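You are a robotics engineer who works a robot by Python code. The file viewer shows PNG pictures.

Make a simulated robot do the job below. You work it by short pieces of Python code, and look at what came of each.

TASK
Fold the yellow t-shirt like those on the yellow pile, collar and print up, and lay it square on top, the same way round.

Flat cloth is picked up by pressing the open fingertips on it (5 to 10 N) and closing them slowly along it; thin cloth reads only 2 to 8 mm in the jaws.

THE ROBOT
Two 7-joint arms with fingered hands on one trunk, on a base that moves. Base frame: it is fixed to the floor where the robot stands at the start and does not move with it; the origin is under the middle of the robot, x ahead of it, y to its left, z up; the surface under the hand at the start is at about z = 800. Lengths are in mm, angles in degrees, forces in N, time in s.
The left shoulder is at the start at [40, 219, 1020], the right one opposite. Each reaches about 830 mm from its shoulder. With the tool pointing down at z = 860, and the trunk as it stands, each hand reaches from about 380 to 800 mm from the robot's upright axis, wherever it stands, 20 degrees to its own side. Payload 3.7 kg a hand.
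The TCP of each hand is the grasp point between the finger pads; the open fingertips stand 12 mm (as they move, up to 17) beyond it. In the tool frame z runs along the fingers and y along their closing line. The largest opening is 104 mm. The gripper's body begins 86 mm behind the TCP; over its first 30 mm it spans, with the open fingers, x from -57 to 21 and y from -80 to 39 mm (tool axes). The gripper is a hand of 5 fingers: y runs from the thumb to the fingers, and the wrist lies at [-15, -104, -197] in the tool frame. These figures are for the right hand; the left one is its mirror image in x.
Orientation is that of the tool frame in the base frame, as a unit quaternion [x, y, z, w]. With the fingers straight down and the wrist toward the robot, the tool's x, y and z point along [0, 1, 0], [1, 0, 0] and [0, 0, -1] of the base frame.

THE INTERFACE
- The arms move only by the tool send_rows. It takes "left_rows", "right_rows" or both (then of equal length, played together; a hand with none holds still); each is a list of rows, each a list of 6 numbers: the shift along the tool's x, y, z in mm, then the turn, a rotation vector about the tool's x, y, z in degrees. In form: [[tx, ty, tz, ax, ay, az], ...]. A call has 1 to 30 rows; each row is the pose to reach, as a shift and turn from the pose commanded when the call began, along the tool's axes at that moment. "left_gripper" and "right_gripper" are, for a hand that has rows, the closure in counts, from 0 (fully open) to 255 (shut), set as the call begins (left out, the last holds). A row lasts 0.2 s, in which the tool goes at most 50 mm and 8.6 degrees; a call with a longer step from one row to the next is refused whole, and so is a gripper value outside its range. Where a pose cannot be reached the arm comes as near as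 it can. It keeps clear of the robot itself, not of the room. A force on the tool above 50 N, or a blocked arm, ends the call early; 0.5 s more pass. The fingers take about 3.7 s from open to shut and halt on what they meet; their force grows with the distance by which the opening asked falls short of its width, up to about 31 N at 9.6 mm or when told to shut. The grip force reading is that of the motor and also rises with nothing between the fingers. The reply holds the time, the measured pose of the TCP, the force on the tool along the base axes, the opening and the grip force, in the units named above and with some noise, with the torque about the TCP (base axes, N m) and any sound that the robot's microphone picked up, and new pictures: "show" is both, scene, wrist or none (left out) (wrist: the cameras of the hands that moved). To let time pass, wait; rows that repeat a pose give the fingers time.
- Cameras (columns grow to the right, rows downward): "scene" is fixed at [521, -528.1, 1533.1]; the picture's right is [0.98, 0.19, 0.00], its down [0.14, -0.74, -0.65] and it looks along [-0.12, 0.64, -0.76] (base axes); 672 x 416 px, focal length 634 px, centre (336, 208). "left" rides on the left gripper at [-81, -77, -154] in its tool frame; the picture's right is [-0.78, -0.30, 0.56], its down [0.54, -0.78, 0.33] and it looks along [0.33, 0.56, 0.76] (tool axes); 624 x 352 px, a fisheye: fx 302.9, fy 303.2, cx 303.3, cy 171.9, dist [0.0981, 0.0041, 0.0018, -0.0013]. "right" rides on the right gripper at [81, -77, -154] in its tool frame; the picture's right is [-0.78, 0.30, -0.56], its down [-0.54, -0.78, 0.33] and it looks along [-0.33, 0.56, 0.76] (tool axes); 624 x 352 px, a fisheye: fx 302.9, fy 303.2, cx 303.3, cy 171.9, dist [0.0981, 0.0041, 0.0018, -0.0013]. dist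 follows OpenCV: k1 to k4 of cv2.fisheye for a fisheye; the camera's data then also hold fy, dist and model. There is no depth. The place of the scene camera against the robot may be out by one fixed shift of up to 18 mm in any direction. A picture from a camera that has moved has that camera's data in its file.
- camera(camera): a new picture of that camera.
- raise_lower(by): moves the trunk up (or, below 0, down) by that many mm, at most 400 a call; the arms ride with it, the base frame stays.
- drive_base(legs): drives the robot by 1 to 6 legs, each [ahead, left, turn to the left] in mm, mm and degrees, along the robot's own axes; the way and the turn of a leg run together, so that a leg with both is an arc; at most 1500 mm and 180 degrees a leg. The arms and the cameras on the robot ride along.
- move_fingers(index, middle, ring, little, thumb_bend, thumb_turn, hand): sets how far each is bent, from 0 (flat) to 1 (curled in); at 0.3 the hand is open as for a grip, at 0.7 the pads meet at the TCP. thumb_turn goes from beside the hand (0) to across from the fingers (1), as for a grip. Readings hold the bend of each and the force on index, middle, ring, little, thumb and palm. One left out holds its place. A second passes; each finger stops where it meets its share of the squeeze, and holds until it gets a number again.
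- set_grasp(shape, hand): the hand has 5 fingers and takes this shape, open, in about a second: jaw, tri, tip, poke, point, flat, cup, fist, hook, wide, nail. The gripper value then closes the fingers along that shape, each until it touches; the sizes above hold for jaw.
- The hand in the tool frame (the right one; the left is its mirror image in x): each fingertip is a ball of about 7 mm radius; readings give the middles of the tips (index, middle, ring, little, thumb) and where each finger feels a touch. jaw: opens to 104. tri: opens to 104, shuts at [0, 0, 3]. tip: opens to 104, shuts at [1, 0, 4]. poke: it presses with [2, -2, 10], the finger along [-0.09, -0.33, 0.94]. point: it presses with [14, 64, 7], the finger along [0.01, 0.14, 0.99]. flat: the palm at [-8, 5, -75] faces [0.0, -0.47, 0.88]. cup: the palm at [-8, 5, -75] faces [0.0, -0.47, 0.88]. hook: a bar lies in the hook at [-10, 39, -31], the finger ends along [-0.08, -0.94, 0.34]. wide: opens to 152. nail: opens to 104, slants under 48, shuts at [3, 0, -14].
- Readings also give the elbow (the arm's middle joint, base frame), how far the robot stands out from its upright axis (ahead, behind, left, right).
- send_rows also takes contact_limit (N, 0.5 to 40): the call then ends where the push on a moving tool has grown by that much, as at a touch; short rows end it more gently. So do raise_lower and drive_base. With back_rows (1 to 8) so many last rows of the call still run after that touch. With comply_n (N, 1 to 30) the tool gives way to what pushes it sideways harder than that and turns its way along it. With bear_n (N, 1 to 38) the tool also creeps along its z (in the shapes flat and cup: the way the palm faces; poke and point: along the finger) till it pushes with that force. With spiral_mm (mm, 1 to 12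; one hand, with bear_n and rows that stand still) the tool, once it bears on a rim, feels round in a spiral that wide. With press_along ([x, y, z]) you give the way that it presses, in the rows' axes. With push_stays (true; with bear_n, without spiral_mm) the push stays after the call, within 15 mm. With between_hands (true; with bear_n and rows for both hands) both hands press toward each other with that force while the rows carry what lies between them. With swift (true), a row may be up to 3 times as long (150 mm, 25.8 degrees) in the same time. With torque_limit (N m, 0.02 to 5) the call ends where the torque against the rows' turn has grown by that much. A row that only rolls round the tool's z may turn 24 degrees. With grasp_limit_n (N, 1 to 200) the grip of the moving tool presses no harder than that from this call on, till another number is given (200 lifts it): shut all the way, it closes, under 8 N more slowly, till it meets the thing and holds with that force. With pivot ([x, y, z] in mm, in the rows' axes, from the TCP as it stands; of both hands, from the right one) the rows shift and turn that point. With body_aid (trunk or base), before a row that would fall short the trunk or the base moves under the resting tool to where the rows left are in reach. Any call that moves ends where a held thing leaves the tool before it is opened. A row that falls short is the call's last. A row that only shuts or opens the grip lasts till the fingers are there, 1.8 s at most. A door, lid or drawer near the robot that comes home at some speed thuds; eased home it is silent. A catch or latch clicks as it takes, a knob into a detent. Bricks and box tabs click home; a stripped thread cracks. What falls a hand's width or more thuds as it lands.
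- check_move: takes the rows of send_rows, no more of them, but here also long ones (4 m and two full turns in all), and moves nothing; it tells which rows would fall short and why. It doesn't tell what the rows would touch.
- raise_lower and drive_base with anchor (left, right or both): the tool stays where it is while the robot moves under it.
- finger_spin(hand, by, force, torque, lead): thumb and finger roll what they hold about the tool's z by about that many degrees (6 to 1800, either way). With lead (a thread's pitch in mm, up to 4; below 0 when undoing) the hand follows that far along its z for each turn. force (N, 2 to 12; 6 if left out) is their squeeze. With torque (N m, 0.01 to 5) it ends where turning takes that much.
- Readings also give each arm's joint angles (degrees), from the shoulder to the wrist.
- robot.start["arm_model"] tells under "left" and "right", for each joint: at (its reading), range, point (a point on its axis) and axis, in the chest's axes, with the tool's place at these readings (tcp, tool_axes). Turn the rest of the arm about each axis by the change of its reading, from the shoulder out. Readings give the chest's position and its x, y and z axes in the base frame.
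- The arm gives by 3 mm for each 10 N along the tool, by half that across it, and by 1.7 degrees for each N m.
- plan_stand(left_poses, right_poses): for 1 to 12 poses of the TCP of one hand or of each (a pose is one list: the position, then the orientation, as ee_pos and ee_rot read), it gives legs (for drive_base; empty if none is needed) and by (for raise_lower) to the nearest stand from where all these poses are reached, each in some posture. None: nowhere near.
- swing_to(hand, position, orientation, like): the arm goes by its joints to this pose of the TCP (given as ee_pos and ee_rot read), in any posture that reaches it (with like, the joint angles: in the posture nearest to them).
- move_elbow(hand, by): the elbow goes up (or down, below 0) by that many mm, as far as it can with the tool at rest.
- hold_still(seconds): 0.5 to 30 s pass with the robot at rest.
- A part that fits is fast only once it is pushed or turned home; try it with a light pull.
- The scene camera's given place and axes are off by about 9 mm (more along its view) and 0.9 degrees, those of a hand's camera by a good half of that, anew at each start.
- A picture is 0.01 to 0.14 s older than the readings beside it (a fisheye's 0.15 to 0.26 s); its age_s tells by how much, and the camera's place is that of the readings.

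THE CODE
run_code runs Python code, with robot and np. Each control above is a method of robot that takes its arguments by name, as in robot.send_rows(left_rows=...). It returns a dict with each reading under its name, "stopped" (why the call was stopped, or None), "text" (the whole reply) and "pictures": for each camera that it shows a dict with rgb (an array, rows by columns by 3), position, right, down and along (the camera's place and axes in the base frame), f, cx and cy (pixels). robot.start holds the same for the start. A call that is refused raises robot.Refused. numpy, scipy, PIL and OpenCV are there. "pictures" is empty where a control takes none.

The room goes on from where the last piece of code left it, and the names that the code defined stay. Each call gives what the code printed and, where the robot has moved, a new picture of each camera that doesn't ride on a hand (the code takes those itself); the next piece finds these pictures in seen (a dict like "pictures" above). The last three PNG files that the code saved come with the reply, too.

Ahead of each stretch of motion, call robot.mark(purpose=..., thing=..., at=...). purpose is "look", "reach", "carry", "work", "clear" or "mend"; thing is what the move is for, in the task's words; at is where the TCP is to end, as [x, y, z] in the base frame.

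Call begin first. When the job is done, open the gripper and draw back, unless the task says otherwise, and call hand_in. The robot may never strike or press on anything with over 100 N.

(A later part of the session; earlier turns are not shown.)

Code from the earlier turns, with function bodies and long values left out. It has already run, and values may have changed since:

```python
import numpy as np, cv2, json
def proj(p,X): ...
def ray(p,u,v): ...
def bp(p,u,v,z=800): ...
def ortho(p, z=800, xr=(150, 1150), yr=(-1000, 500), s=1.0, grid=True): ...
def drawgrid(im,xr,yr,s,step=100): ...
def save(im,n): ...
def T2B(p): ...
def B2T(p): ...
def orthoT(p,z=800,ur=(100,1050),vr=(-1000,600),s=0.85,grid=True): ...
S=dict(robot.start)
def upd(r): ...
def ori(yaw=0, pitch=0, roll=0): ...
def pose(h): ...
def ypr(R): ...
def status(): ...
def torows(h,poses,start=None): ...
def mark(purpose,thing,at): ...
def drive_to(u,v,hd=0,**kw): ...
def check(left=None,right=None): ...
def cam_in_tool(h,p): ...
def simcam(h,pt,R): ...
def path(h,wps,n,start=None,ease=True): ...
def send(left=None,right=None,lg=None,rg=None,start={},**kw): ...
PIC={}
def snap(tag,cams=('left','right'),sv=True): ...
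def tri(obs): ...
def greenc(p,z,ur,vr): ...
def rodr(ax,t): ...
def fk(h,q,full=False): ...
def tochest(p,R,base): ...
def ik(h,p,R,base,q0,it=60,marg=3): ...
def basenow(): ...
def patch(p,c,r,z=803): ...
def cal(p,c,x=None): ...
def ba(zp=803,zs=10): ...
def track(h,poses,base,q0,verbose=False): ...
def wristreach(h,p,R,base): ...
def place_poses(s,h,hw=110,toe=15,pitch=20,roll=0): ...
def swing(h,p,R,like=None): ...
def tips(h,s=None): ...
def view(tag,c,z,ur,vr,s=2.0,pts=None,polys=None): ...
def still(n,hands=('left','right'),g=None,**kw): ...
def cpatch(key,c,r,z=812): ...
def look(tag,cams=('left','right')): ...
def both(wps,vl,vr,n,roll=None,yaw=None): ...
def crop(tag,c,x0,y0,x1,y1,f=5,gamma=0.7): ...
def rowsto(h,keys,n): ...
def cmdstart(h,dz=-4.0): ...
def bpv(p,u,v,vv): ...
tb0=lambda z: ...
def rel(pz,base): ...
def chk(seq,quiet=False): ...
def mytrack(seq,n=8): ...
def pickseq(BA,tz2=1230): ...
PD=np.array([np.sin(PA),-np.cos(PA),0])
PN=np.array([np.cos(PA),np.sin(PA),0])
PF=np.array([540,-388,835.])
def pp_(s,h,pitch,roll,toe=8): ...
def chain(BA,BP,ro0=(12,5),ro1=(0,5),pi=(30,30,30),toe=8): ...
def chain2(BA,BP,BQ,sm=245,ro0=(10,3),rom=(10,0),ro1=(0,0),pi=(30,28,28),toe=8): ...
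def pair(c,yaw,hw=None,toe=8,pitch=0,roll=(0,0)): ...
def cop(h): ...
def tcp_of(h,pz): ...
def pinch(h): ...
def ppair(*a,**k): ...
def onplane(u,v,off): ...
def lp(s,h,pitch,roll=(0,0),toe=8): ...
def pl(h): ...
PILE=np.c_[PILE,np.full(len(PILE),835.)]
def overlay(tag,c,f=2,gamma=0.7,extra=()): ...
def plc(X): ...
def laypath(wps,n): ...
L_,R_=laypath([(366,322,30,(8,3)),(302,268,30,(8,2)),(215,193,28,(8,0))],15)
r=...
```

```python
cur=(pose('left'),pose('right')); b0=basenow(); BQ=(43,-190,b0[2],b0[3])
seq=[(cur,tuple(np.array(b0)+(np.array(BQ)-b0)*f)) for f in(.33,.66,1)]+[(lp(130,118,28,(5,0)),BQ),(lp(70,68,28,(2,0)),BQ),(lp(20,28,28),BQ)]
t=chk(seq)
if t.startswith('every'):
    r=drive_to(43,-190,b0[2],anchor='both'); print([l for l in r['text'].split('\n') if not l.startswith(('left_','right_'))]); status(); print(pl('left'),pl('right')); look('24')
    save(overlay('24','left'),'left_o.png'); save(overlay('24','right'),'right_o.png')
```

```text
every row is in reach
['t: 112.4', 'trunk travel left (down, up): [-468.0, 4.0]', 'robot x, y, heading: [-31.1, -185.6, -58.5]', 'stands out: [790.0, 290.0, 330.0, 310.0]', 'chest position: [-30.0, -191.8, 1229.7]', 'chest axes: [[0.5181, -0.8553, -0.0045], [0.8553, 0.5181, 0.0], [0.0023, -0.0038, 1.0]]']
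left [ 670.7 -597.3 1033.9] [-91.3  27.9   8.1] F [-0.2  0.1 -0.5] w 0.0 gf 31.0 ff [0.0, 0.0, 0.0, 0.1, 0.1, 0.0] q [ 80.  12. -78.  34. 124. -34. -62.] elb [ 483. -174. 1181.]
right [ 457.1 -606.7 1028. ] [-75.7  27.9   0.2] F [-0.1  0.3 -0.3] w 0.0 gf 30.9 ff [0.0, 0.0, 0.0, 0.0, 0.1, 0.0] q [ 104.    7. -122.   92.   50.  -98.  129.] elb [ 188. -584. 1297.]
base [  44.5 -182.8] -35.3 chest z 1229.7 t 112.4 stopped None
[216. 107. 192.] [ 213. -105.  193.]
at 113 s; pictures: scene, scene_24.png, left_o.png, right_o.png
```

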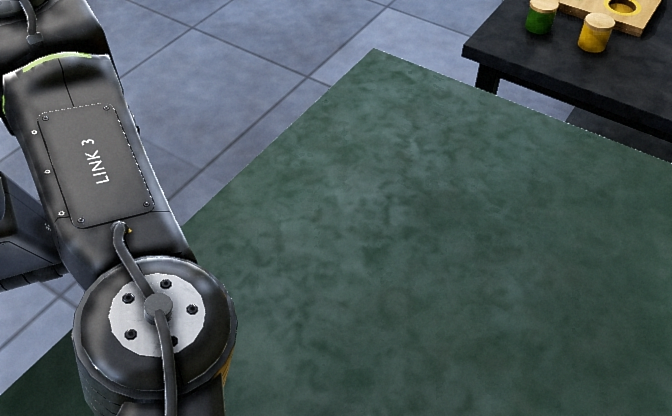

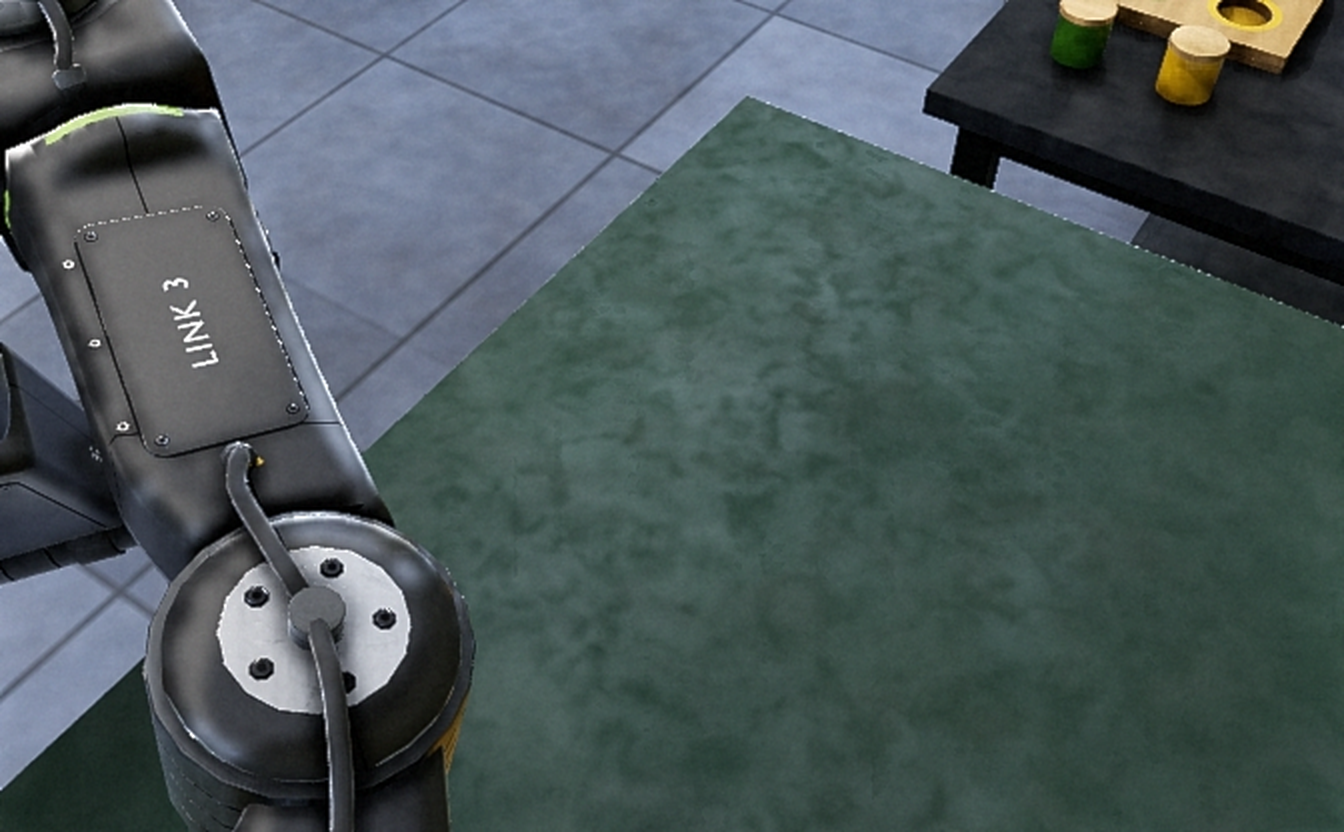

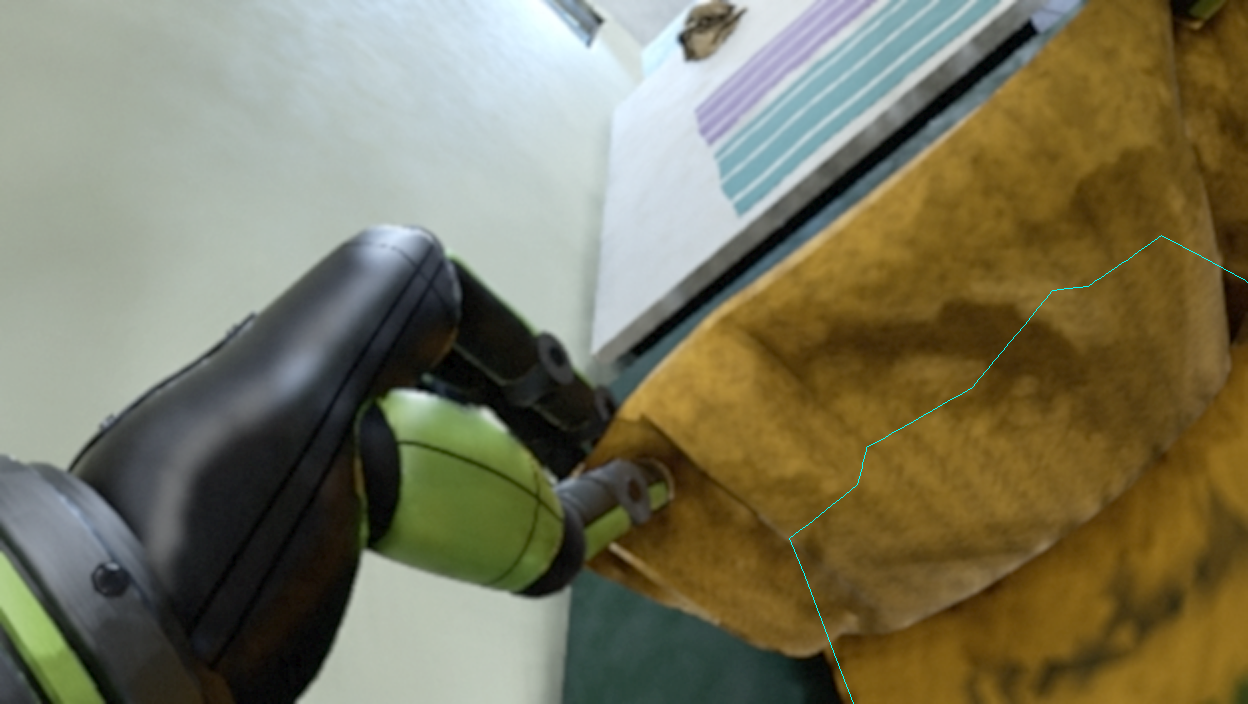

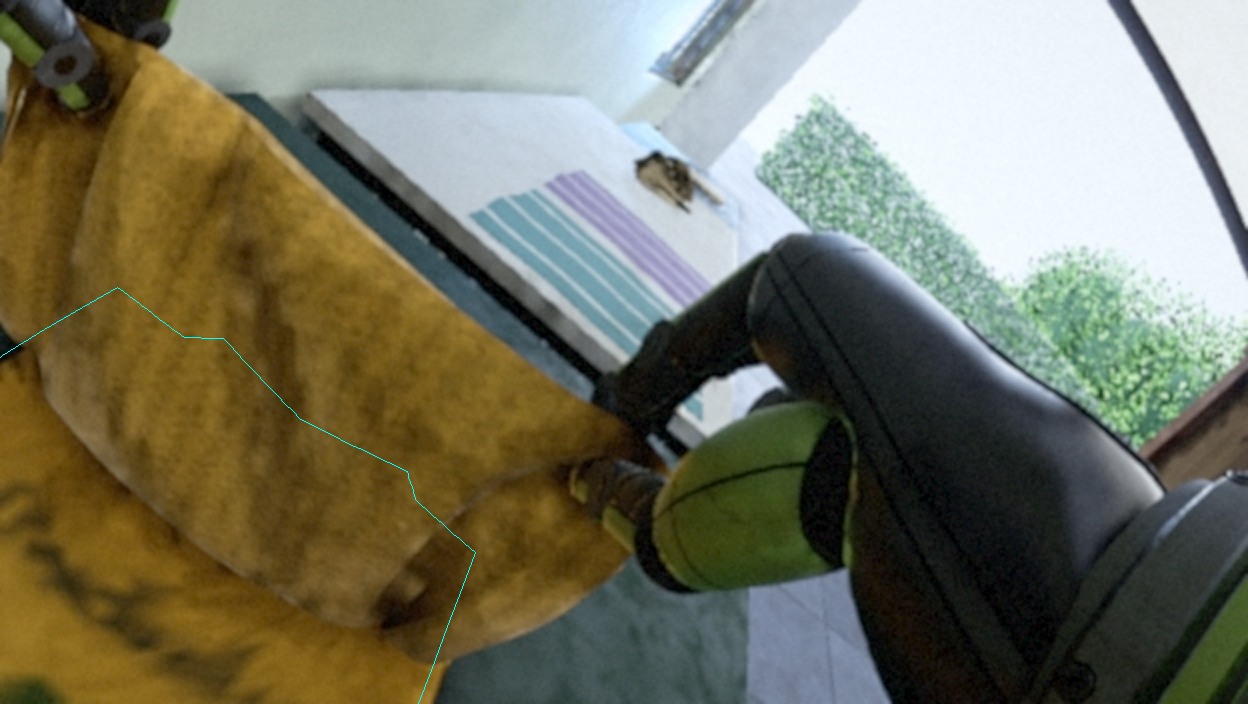

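```python
L_,R_=laypath([(132,120,28,(5,0)),(75,70,28,(2,0)),(42,45,28,(0,0))],12)
r=check(L_,R_)
if r['text'].startswith('every'):
    r=send(L_,R_); status(); print(pl('left'),pl('right')); look('25')
    save(overlay('25','left'),'left_o.png'); save(overlay('25','right'),'right_o.png')
```

```text
every row is in reach
left fingertips at the last pose, as now bent (base frame): [[422.0, -646.0, 885.0], [440.0, -647.0, 884.0], [455.0, -656.0, 886.0], [470.0, -658.0, 898.0], [426.0, -630.0, 879.0]]
right fingertips at the last pose, as now bent (base frame): [[235.0, -587.0, 880.0], [224.0, -586.0, 880.0], [202.0, -570.0, 880.0], [189.0, -562.0, 891.0], [231.0, -571.0, 878.0]]
["left joints allow a turn about the tool's z of: [40.0, -30.0]", "right joints allow a turn about the tool's z of: [40.0, -120.0]"]
left [ 647.9 -423.5  887.5] [-91.2  28.1  -0.1] F [ 0.2 -0.4 -0.2] w 0.0 gf 31.1 ff [0.0, 0.0, 0.1, 0.0, 0.1, 0.1] q [ 56.  37. -68.  60. 132. -36. -77.] elb [ 487.  -15. 1088.]
right [ 436.8 -436.3  880.9] [-75.2  28.   -0. ] F [-0.1 -0.6  0.1] w 0.0 gf 31.2 ff [0.1, 0.1, 0.1, 0.0, 0.0, 0.1] q [  74.  -12. -117.   80.   36. -116.  138.] elb [ 236. -487. 1138.]
base [  44.4 -182.9] -35.3 chest z 1229.6 t 115.6 stopped None
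[ 40. 104.  45.] [  42. -105.   46.]
at 117 s; pictures: scene, scene_25.png, left_o.png, right_o.png
```

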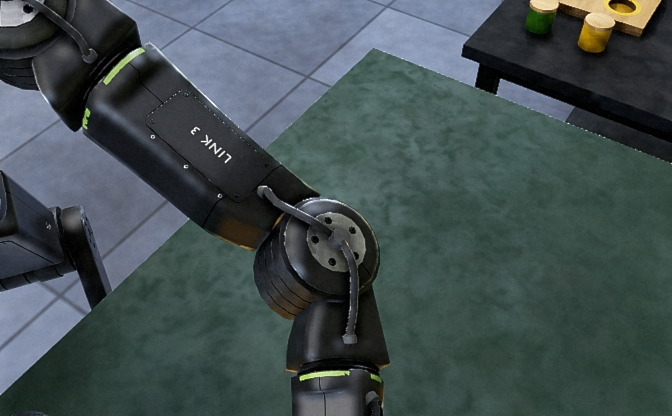

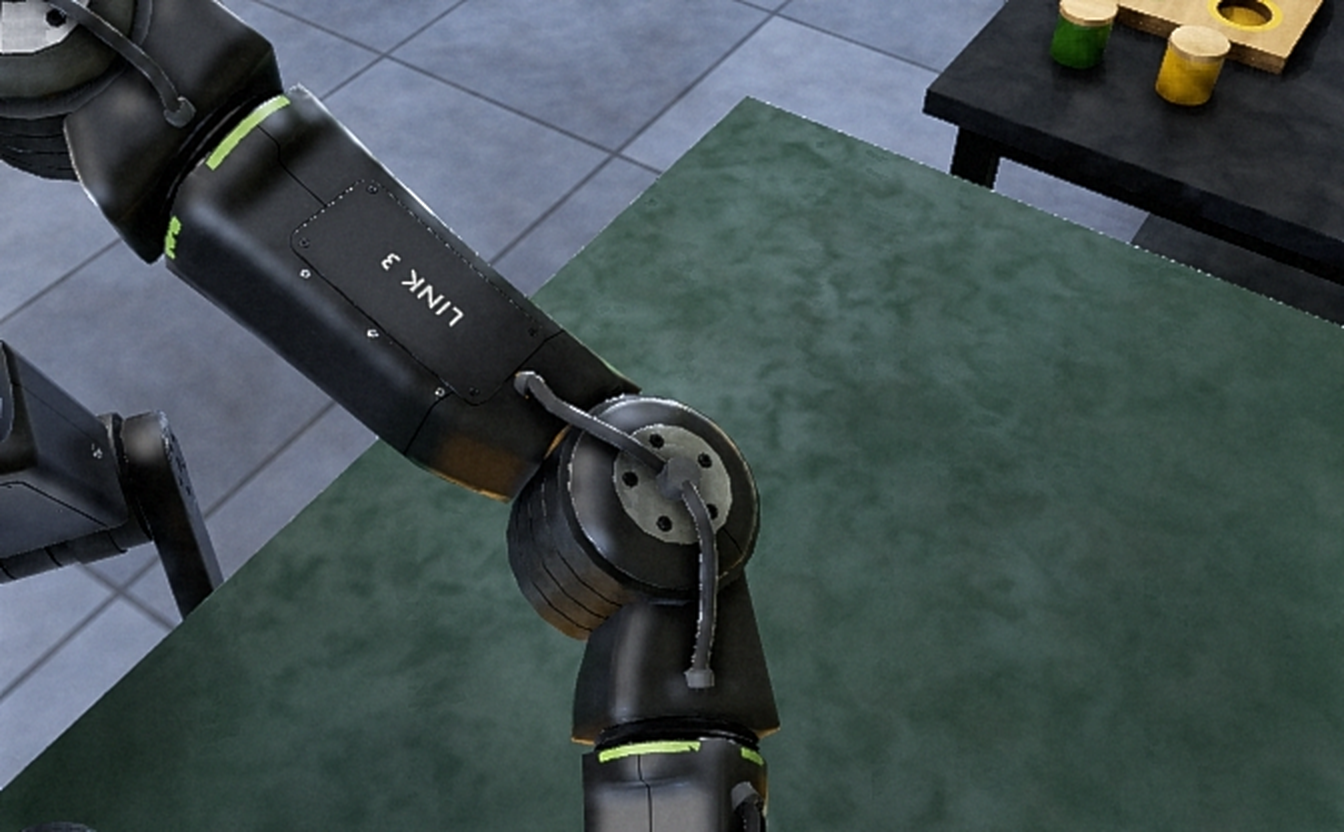

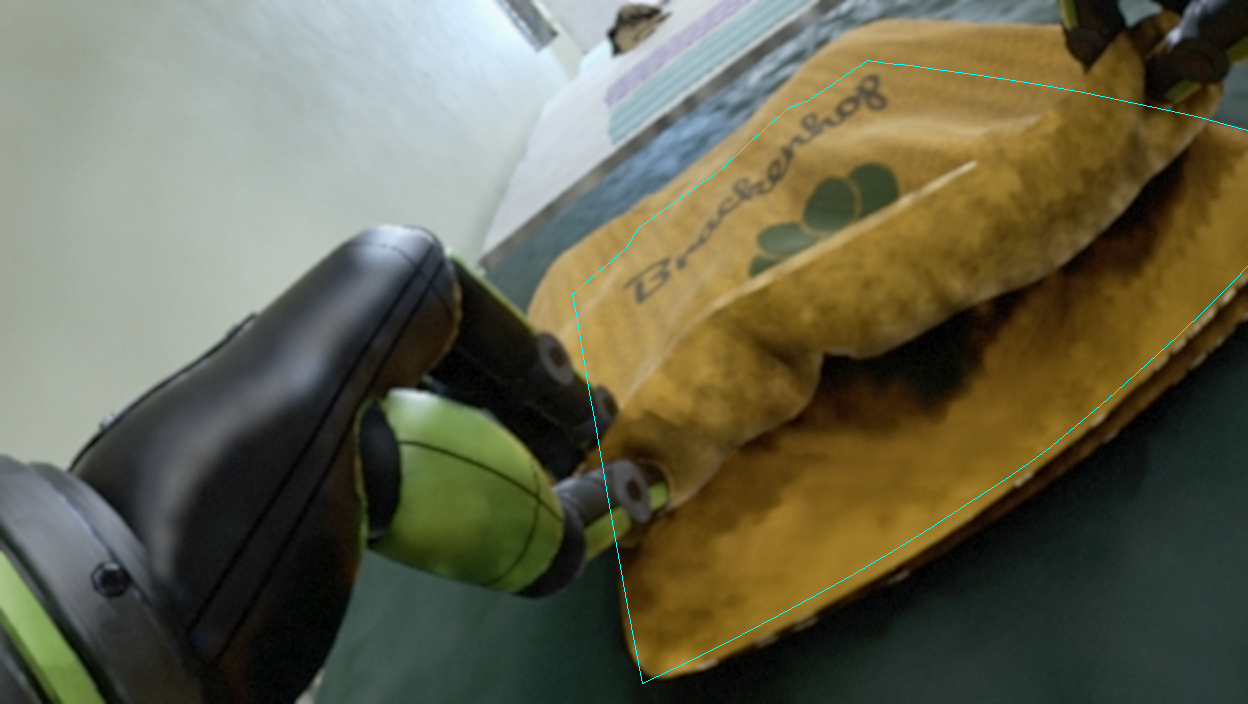

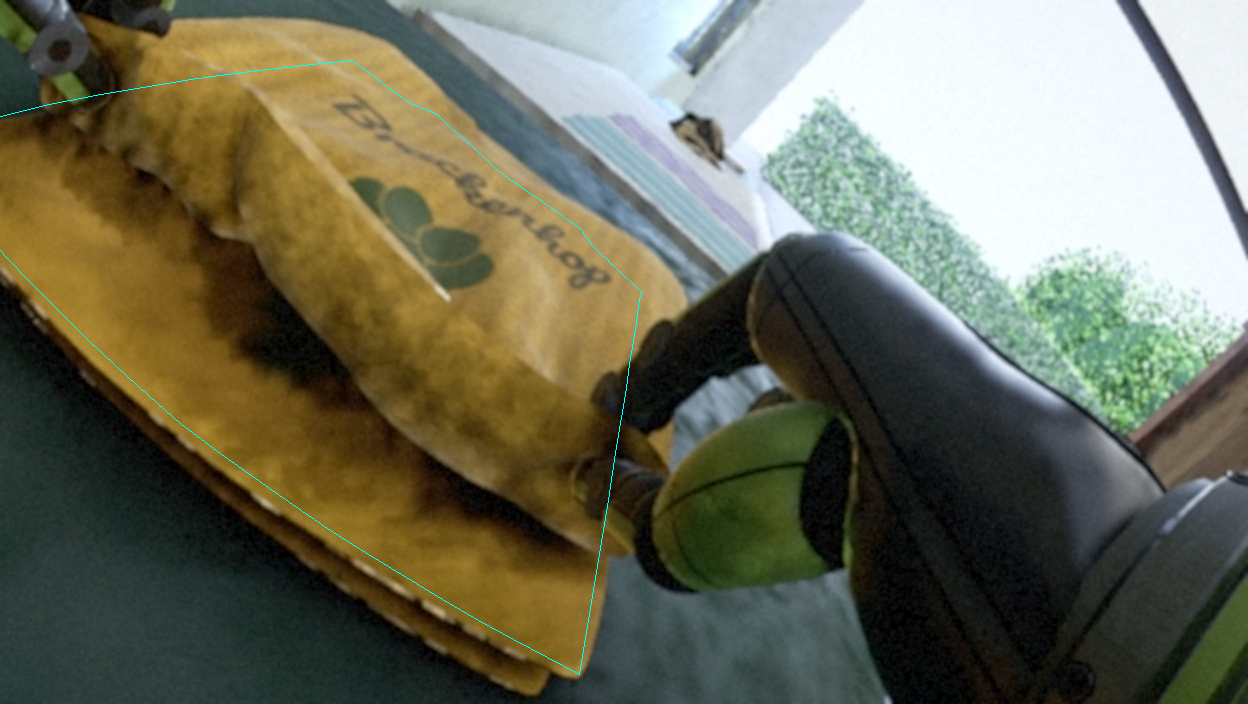

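```python
pL=cal(PIC['25']['left'],'left'); pR=cal(PIC['25']['right'],'right')
for n_,a,b in[('B',(650,285),(352,113)),('p',(870,93),(592,275)),('grape lobe',(875,185),(468,270)),('grape lobe2',(830,203),(448,243))]:
    X,e=tri([(pL,a[0]/2-.25,a[1]/2-.25),(pR,b[0]/2-.25,b[1]/2-.25)]); print(n_,plc(X),e)
def pview(tag,c,h,sr=(-60,420),nr=(-200,200),s=1.6):
    p=cal(PIC[tag][c],c); ss=sr[1]-np.arange(int((sr[1]-sr[0])*s))/s; ns=nr[1]-np.arange(int((nr[1]-nr[0])*s))/s
    N_,S_=np.meshgrid(ns,ss); X=PF+S_[...,None]*PD+N_[...,None]*PN+np.array([0,0,h])
    uv=proj(p,T2B(X)).astype(np.float32); im=drawgrid(cv2.remap(p['rgb'],uv[...,0],uv[...,1],cv2.INTER_CUBIC),sr,nr,s,50)
    pts=np.array([((nr[1]-(q-PF)@PN)*s,(sr[1]-(q-PF)@PD)*s) for q in PILE],np.int32); cv2.polylines(im,[pts],True,(0,255,255),1)
    return im
save(np.hstack([pview('25','left',22),pview('25','right',22)]),'cmp.png')
save(np.hstack([pview('25','left',0),pview('2','right',0)]),'cmp2.png')
```

```text
B [220.  79.  11.] [array([0.3, 0.5]), array([ 0.4, -0.4])]
p [227. -88.  20.] [array([-0.6, -1.1]), array([-0.8,  0.8])]
grape lobe [134. -33.  21.] [array([-0.1, -0.1]), array([-0.1,  0.1])]
grape lobe2 [155. -17.  16.] [array([0.3, 0.5]), array([ 0.4, -0.4])]
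at 117 s; pictures: cmp.png, cmp2.png
```

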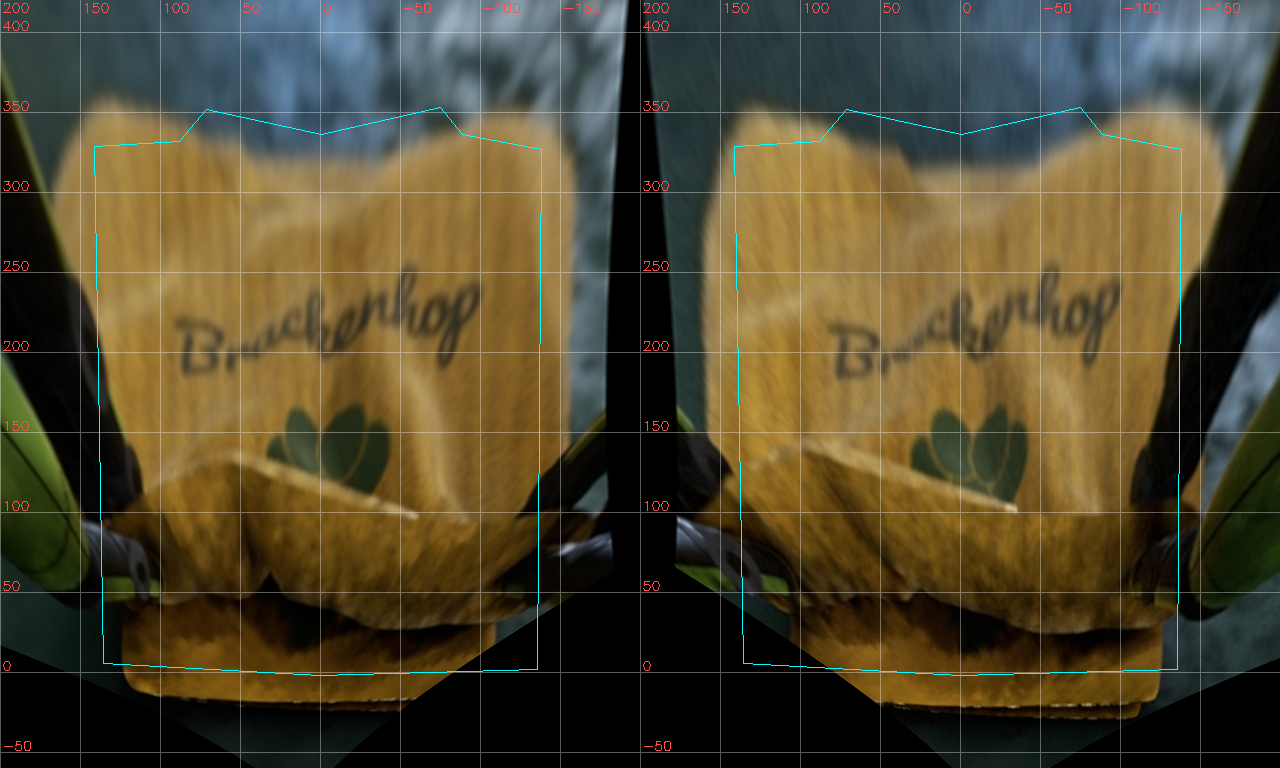

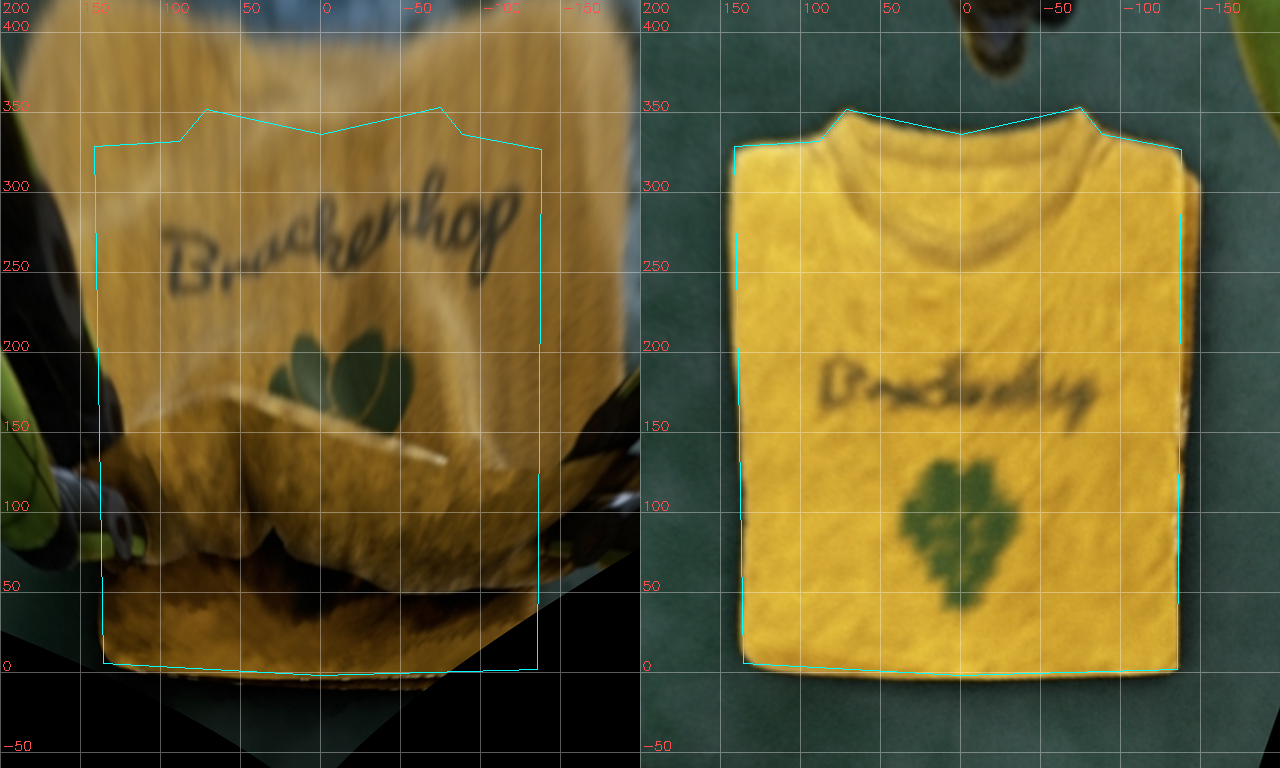

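```python
mark('carry','yellow t-shirt',lp(3,28,26)[0][0])
L_,R_=laypath([(22,33,27,(0,0)),(3,27,26,(0,0))],7)
r=check(L_,R_)
if r['text'].startswith('every'):
    r=send(L_,R_); status(); print(pl('left'),pl('right')); look('26')
    save(overlay('26','left'),'left_o.png'); save(overlay('26','right'),'right_o.png')
    save(np.hstack([pview('26','left',20),pview('26','right',20)]),'cmp.png')
```

```text
every row is in reach
left fingertips at the last pose, as now bent (base frame): [[434.0, -611.0, 866.0], [452.0, -612.0, 864.0], [467.0, -621.0, 867.0], [482.0, -623.0, 880.0], [438.0, -595.0, 861.0]]
right fingertips at the last pose, as now bent (base frame): [[245.0, -550.0, 861.0], [234.0, -549.0, 861.0], [213.0, -533.0, 861.0], [200.0, -526.0, 873.0], [242.0, -534.0, 860.0]]
["left joints allow a turn about the tool's z of: [40.0, -30.0]", "right joints allow a turn about the tool's z of: [10.0, -130.0]"]
left [ 645.2 -386.1  869.8] [-91.6  26.    0.2] F [-0.1 -1.6  1.6] w 0.0 gf 31.4 ff [0.0, 0.0, 0.0, 0.0, 0.0, 0.0] q [ 53.  42. -67.  64. 131. -36. -78.] elb [ 483.   12. 1086.]
right [ 432.7 -398.6  863.5] [-75.5  26.7   0.1] F [-0.2 -2.7  4.4] w 0.0 gf 31.5 ff [0.0, 0.1, 0.1, 0.0, 0.0, 0.0] q [  71.  -18. -118.   75.   37. -116.  140.] elb [ 240. -455. 1123.]
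base [  44.4 -182.9] -35.3 chest z 1229.2 t 118.8 stopped None
[  3. 106.  28.] [   4. -105.   28.]
at 119 s; pictures: scene, left_o.png, right_o.png, cmp.png
```

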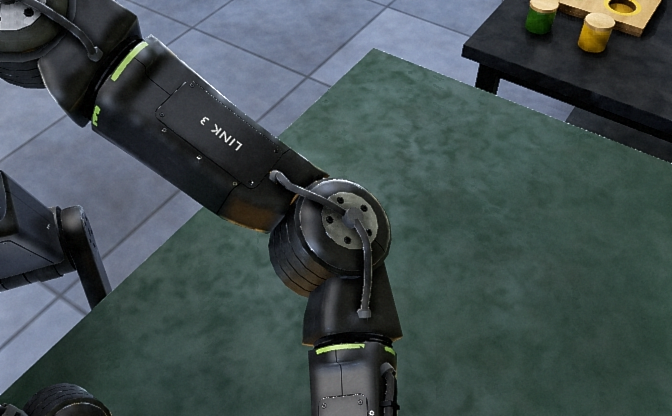

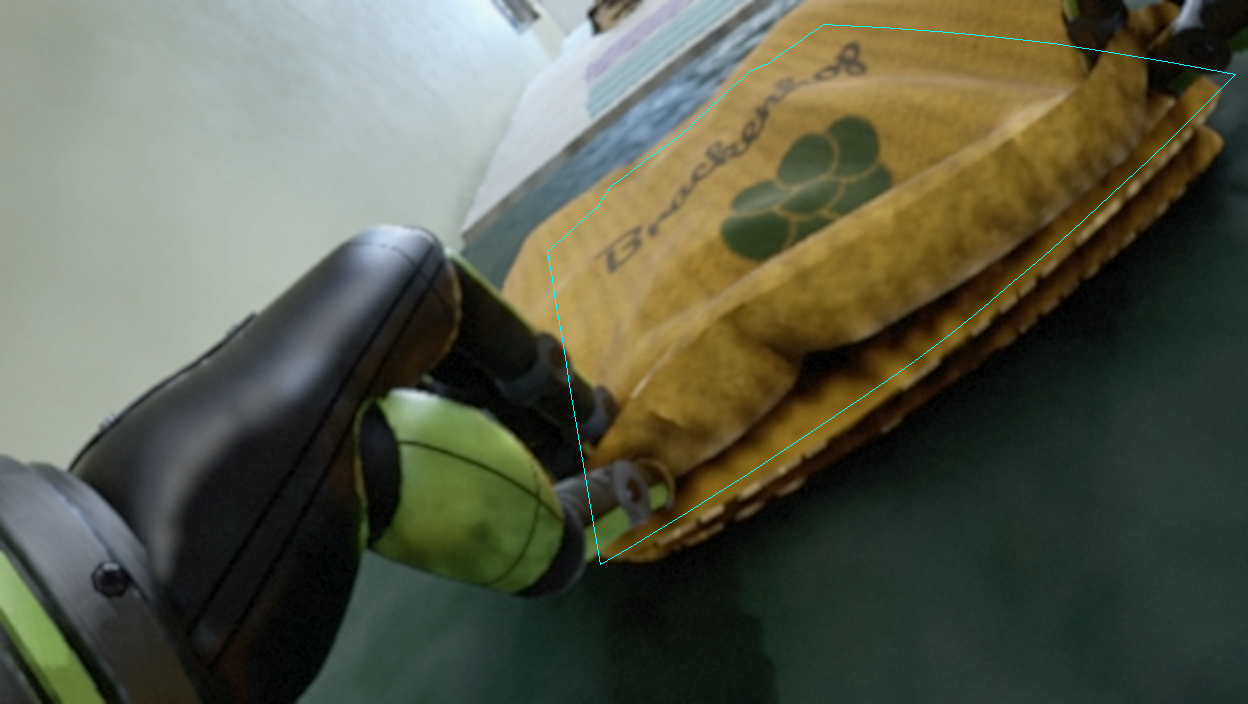

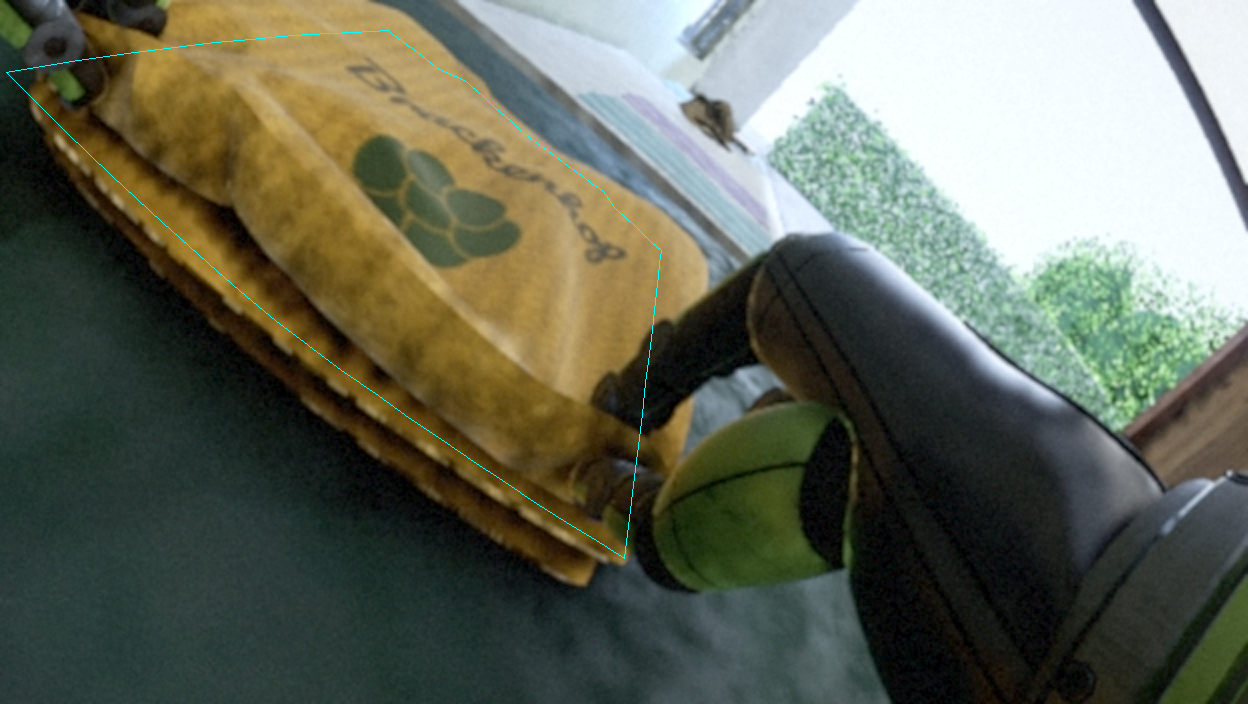

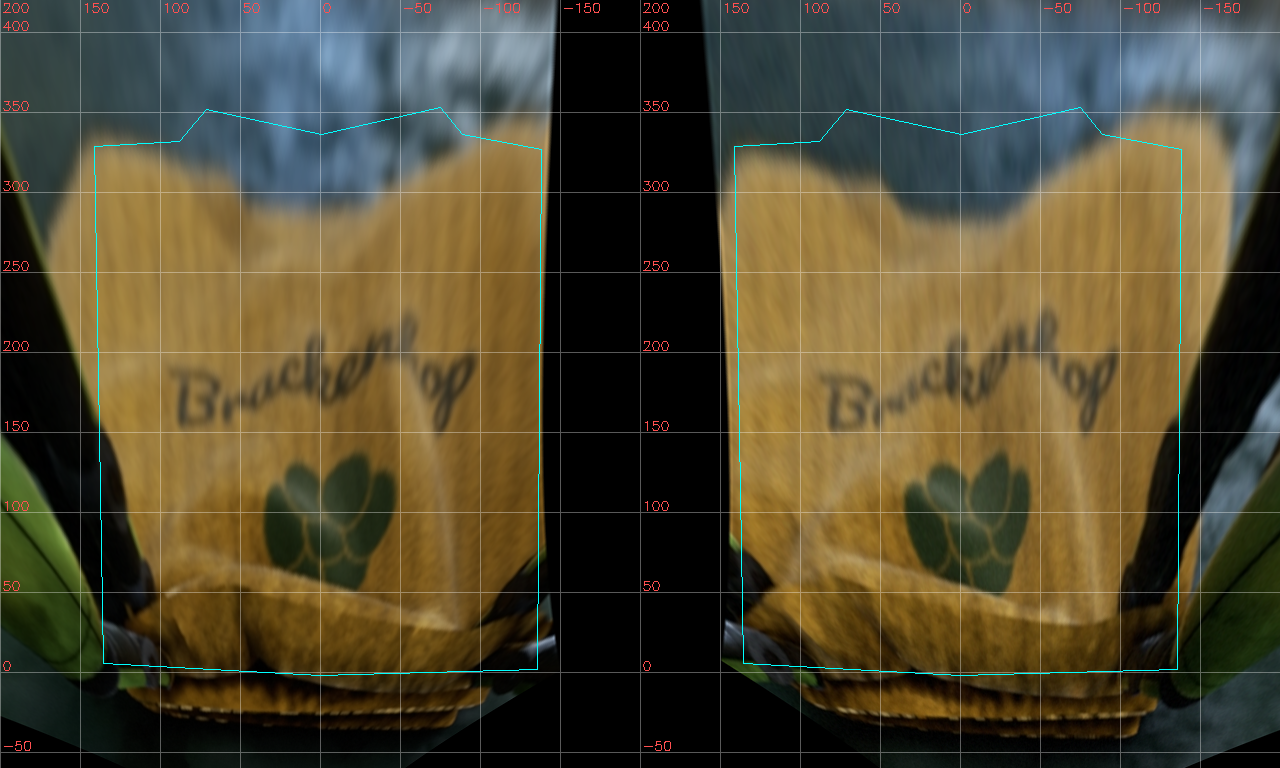

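```python
def offs(h,ds,dn,dz,dyaw=0,dp=0):
    p,R=pose(h); e=ypr(R); return p+PD*ds+PN*dn+np.array([0,0,dz]),ori(e[0]+dyaw,e[1]+dp,e[2])
L_=rowsto('left',[(2,*offs('left',0,0,3)),(6,*offs('left',-2,2,10)),(11,*offs('left',-12,22,70,5,-6))],11)
R_=rowsto('right',[(2,*offs('right',0,0,4)),(6,*offs('right',-2,-2,11)),(11,*offs('right',-6,-22,70,10,-8))],11)
mark('clear','yellow t-shirt',L_[-1][0])
r=check(L_,R_)
if r['text'].startswith('every'):
    r=send(L_,R_,lg=110,rg=110); status(); look('27')
    save(overlay('27','left'),'left_o.png'); save(overlay('27','right'),'right_o.png')
    save(np.hstack([pview('27','left',20),pview('27','right',20)]),'cmp.png')
```

```text
every row is in reach
left fingertips at the last pose, as now bent (base frame): [[459.0, -606.0, 936.0], [477.0, -606.0, 935.0], [492.0, -613.0, 937.0], [507.0, -616.0, 950.0], [461.0, -589.0, 932.0]]
right fingertips at the last pose, as now bent (base frame): [[228.0, -537.0, 930.0], [217.0, -539.0, 929.0], [193.0, -527.0, 931.0], [179.0, -523.0, 943.0], [222.0, -521.0, 930.0]]
["left joints allow a turn about the tool's z of: [60.0, -10.0]", "right joints allow a turn about the tool's z of: [40.0, -120.0]"]
left [ 666.4 -371.1  939. ] [-86.6  20.1  -0. ] F [-0.3 -0.1  0. ] w 58.4 gf 0.1 ff [0.1, 0.0, 0.1, 0.1, 0.0, 0.0] q [ 68.  49. -79.  73. 122. -34. -54.] elb [ 504.   32. 1148.]
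right [ 410.4 -394.5  932.2] [-65.3  18.2   0.3] F [-0.   0.1  0.1] w 58.4 gf 0.0 ff [0.1, 0.0, 0.0, 0.1, 0.1, 0.1] q [  81.   -7. -110.  100.   42. -116.  137.] elb [ 232. -519. 1177.]
base [  44.4 -182.9] -35.3 chest z 1229.9 t 122.2 stopped None
at 122 s; pictures: scene, left_o.png, right_o.png, cmp.png
```

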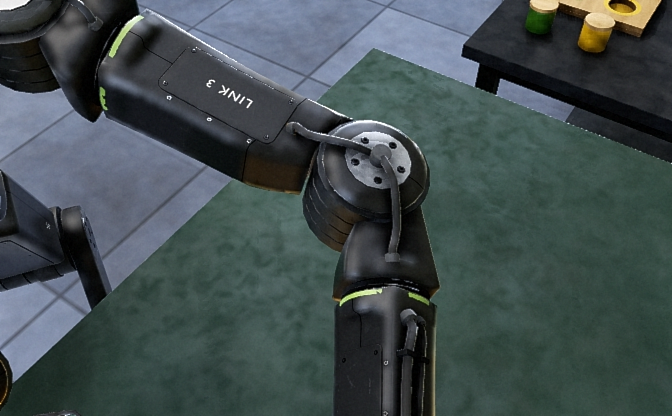

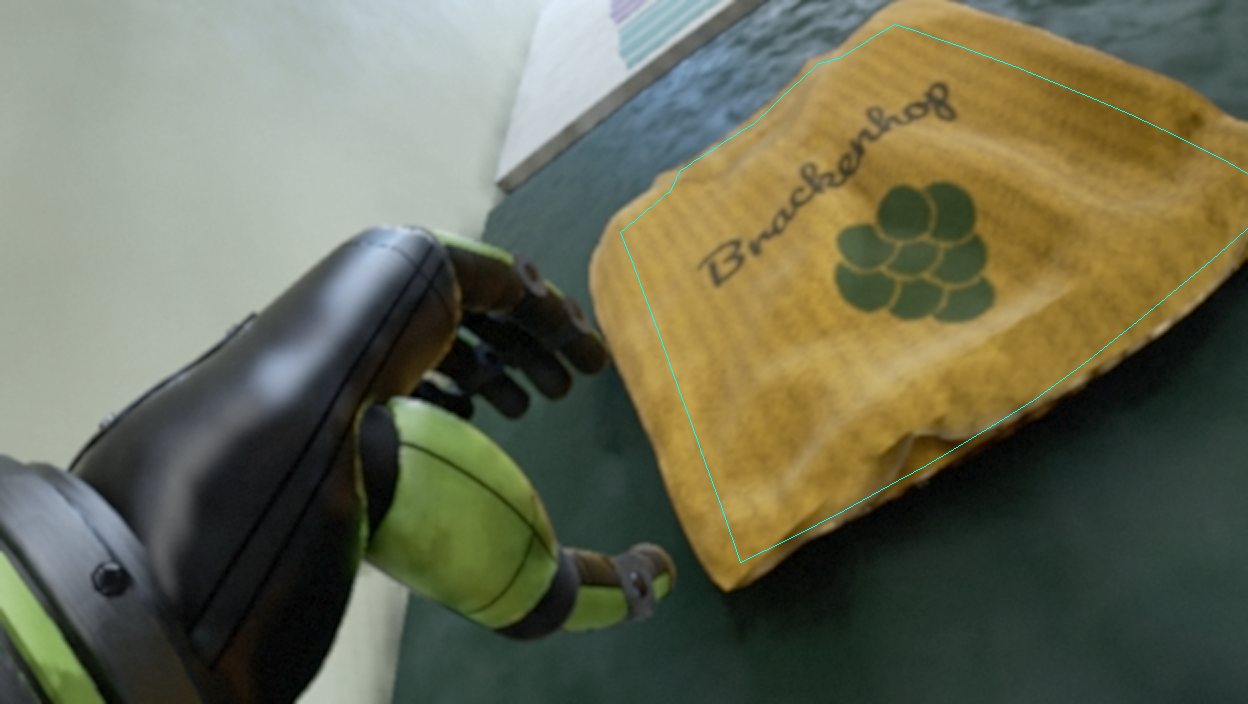

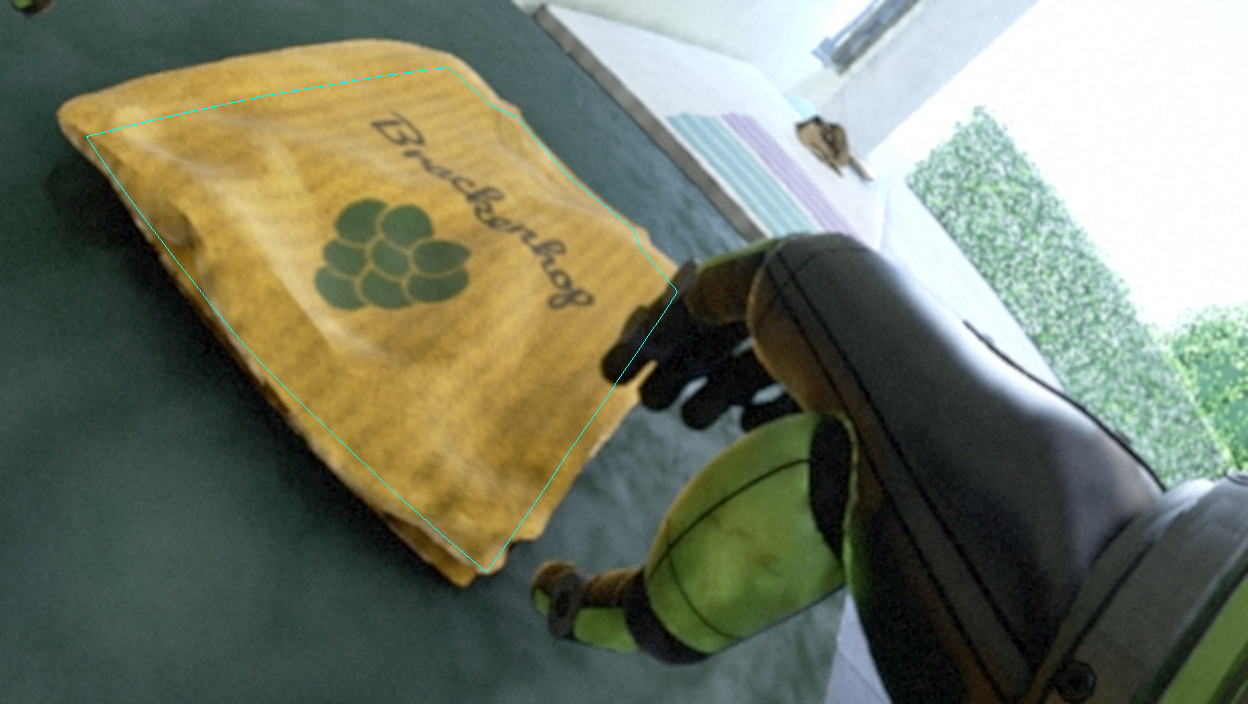

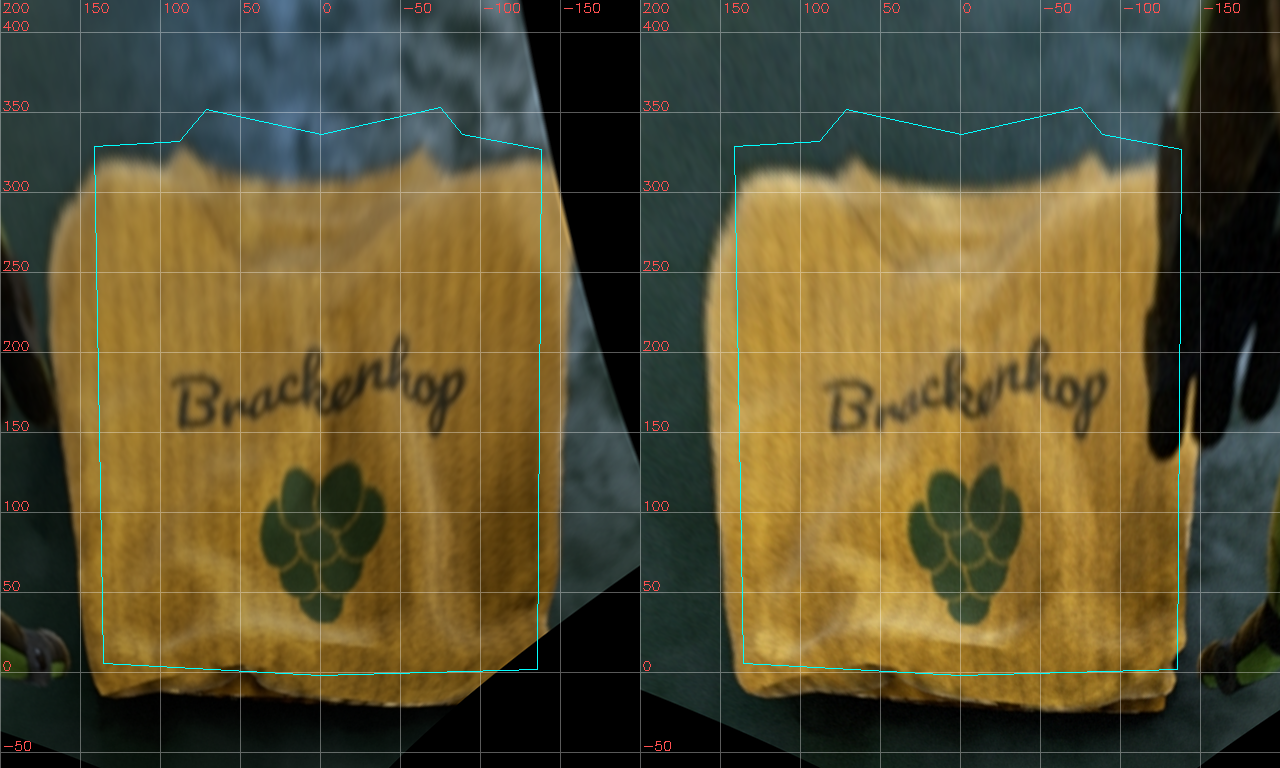

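```python
Lt=([640,-400,1110],ori(-70,0)); Rt=([405,-515,1115],ori(-38,0))
L_=path('left',[([655,-378,1020],ori(-80,12)),Lt],12); R_=path('right',[([405,-440,1020],ori(-52,10)),Rt],12)
r=check(L_,R_)
for h,t in(('left',Lt),('right',Rt)): print(h,np.round(proj(simcam(h,*t),T2B(PILE[[0,2,3,9]]+[0,0,20]))*2).tolist())
```

```text
every row is in reach
left fingertips at the last pose, as now bent (base frame): [[421.0, -657.0, 1105.0], [438.0, -658.0, 1106.0], [455.0, -659.0, 1110.0], [470.0, -662.0, 1122.0], [431.0, -583.0, 1107.0]]
right fingertips at the last pose, as now bent (base frame): [[191.0, -663.0, 1111.0], [176.0, -671.0, 1111.0], [162.0, -679.0, 1115.0], [149.0, -688.0, 1127.0], [151.0, -601.0, 1112.0]]
left [[1197.0, 451.0], [773.0, 565.0], [687.0, 199.0], [986.0, 62.0]]
right [[218.0, 558.0], [154.0, 168.0], [527.0, 154.0], [624.0, 433.0]]
at 122 s; pictures: scene
```

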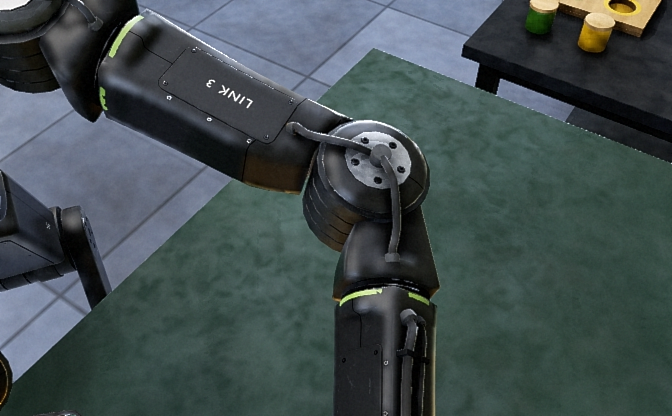

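```python
mark('clear','yellow t-shirt',Lt[0])
r=send(L_,R_,lg=0,rg=0); status(); look('28')
save(np.hstack([pview('28','left',22),pview('28','right',22)]),'cmp.png')
for c in('left','right'): save(cv2.resize(PIC['28'][c]['rgb'],None,fx=2,fy=2,interpolation=cv2.INTER_CUBIC),f'{c}_o.png')
```

```text
["left joints allow a turn about the tool's z of: [60.0, -140.0]", "right joints allow a turn about the tool's z of: [130.0, -210.0]"]
left [ 638.6 -401.9 1109.6] [-70.    0.1   0. ] F [-0.1  0.1 -0.1] w 101.5 gf 0.0 ff [0.1, 0.0, 0.0, 0.0, 0.0, 0.1] q [104.  40. -98.  80.  97. -56.   5.] elb [ 516.  -21. 1290.]
right [ 404.5 -516.  1114.2] [-38.3  -0.1  -0.2] F [0.  0.2 0.1] w 103.9 gf 0.1 ff [0.0, 0.0, 0.0, 0.0, 0.0, 0.0] q [105.  29. -91. 111.  67. -88.  85.] elb [  94. -659. 1303.]
base [  44.4 -182.9] -35.3 chest z 1229.2 t 125.7 stopped None
at 126 s; pictures: scene, cmp.png, left_o.png, right_o.png
```

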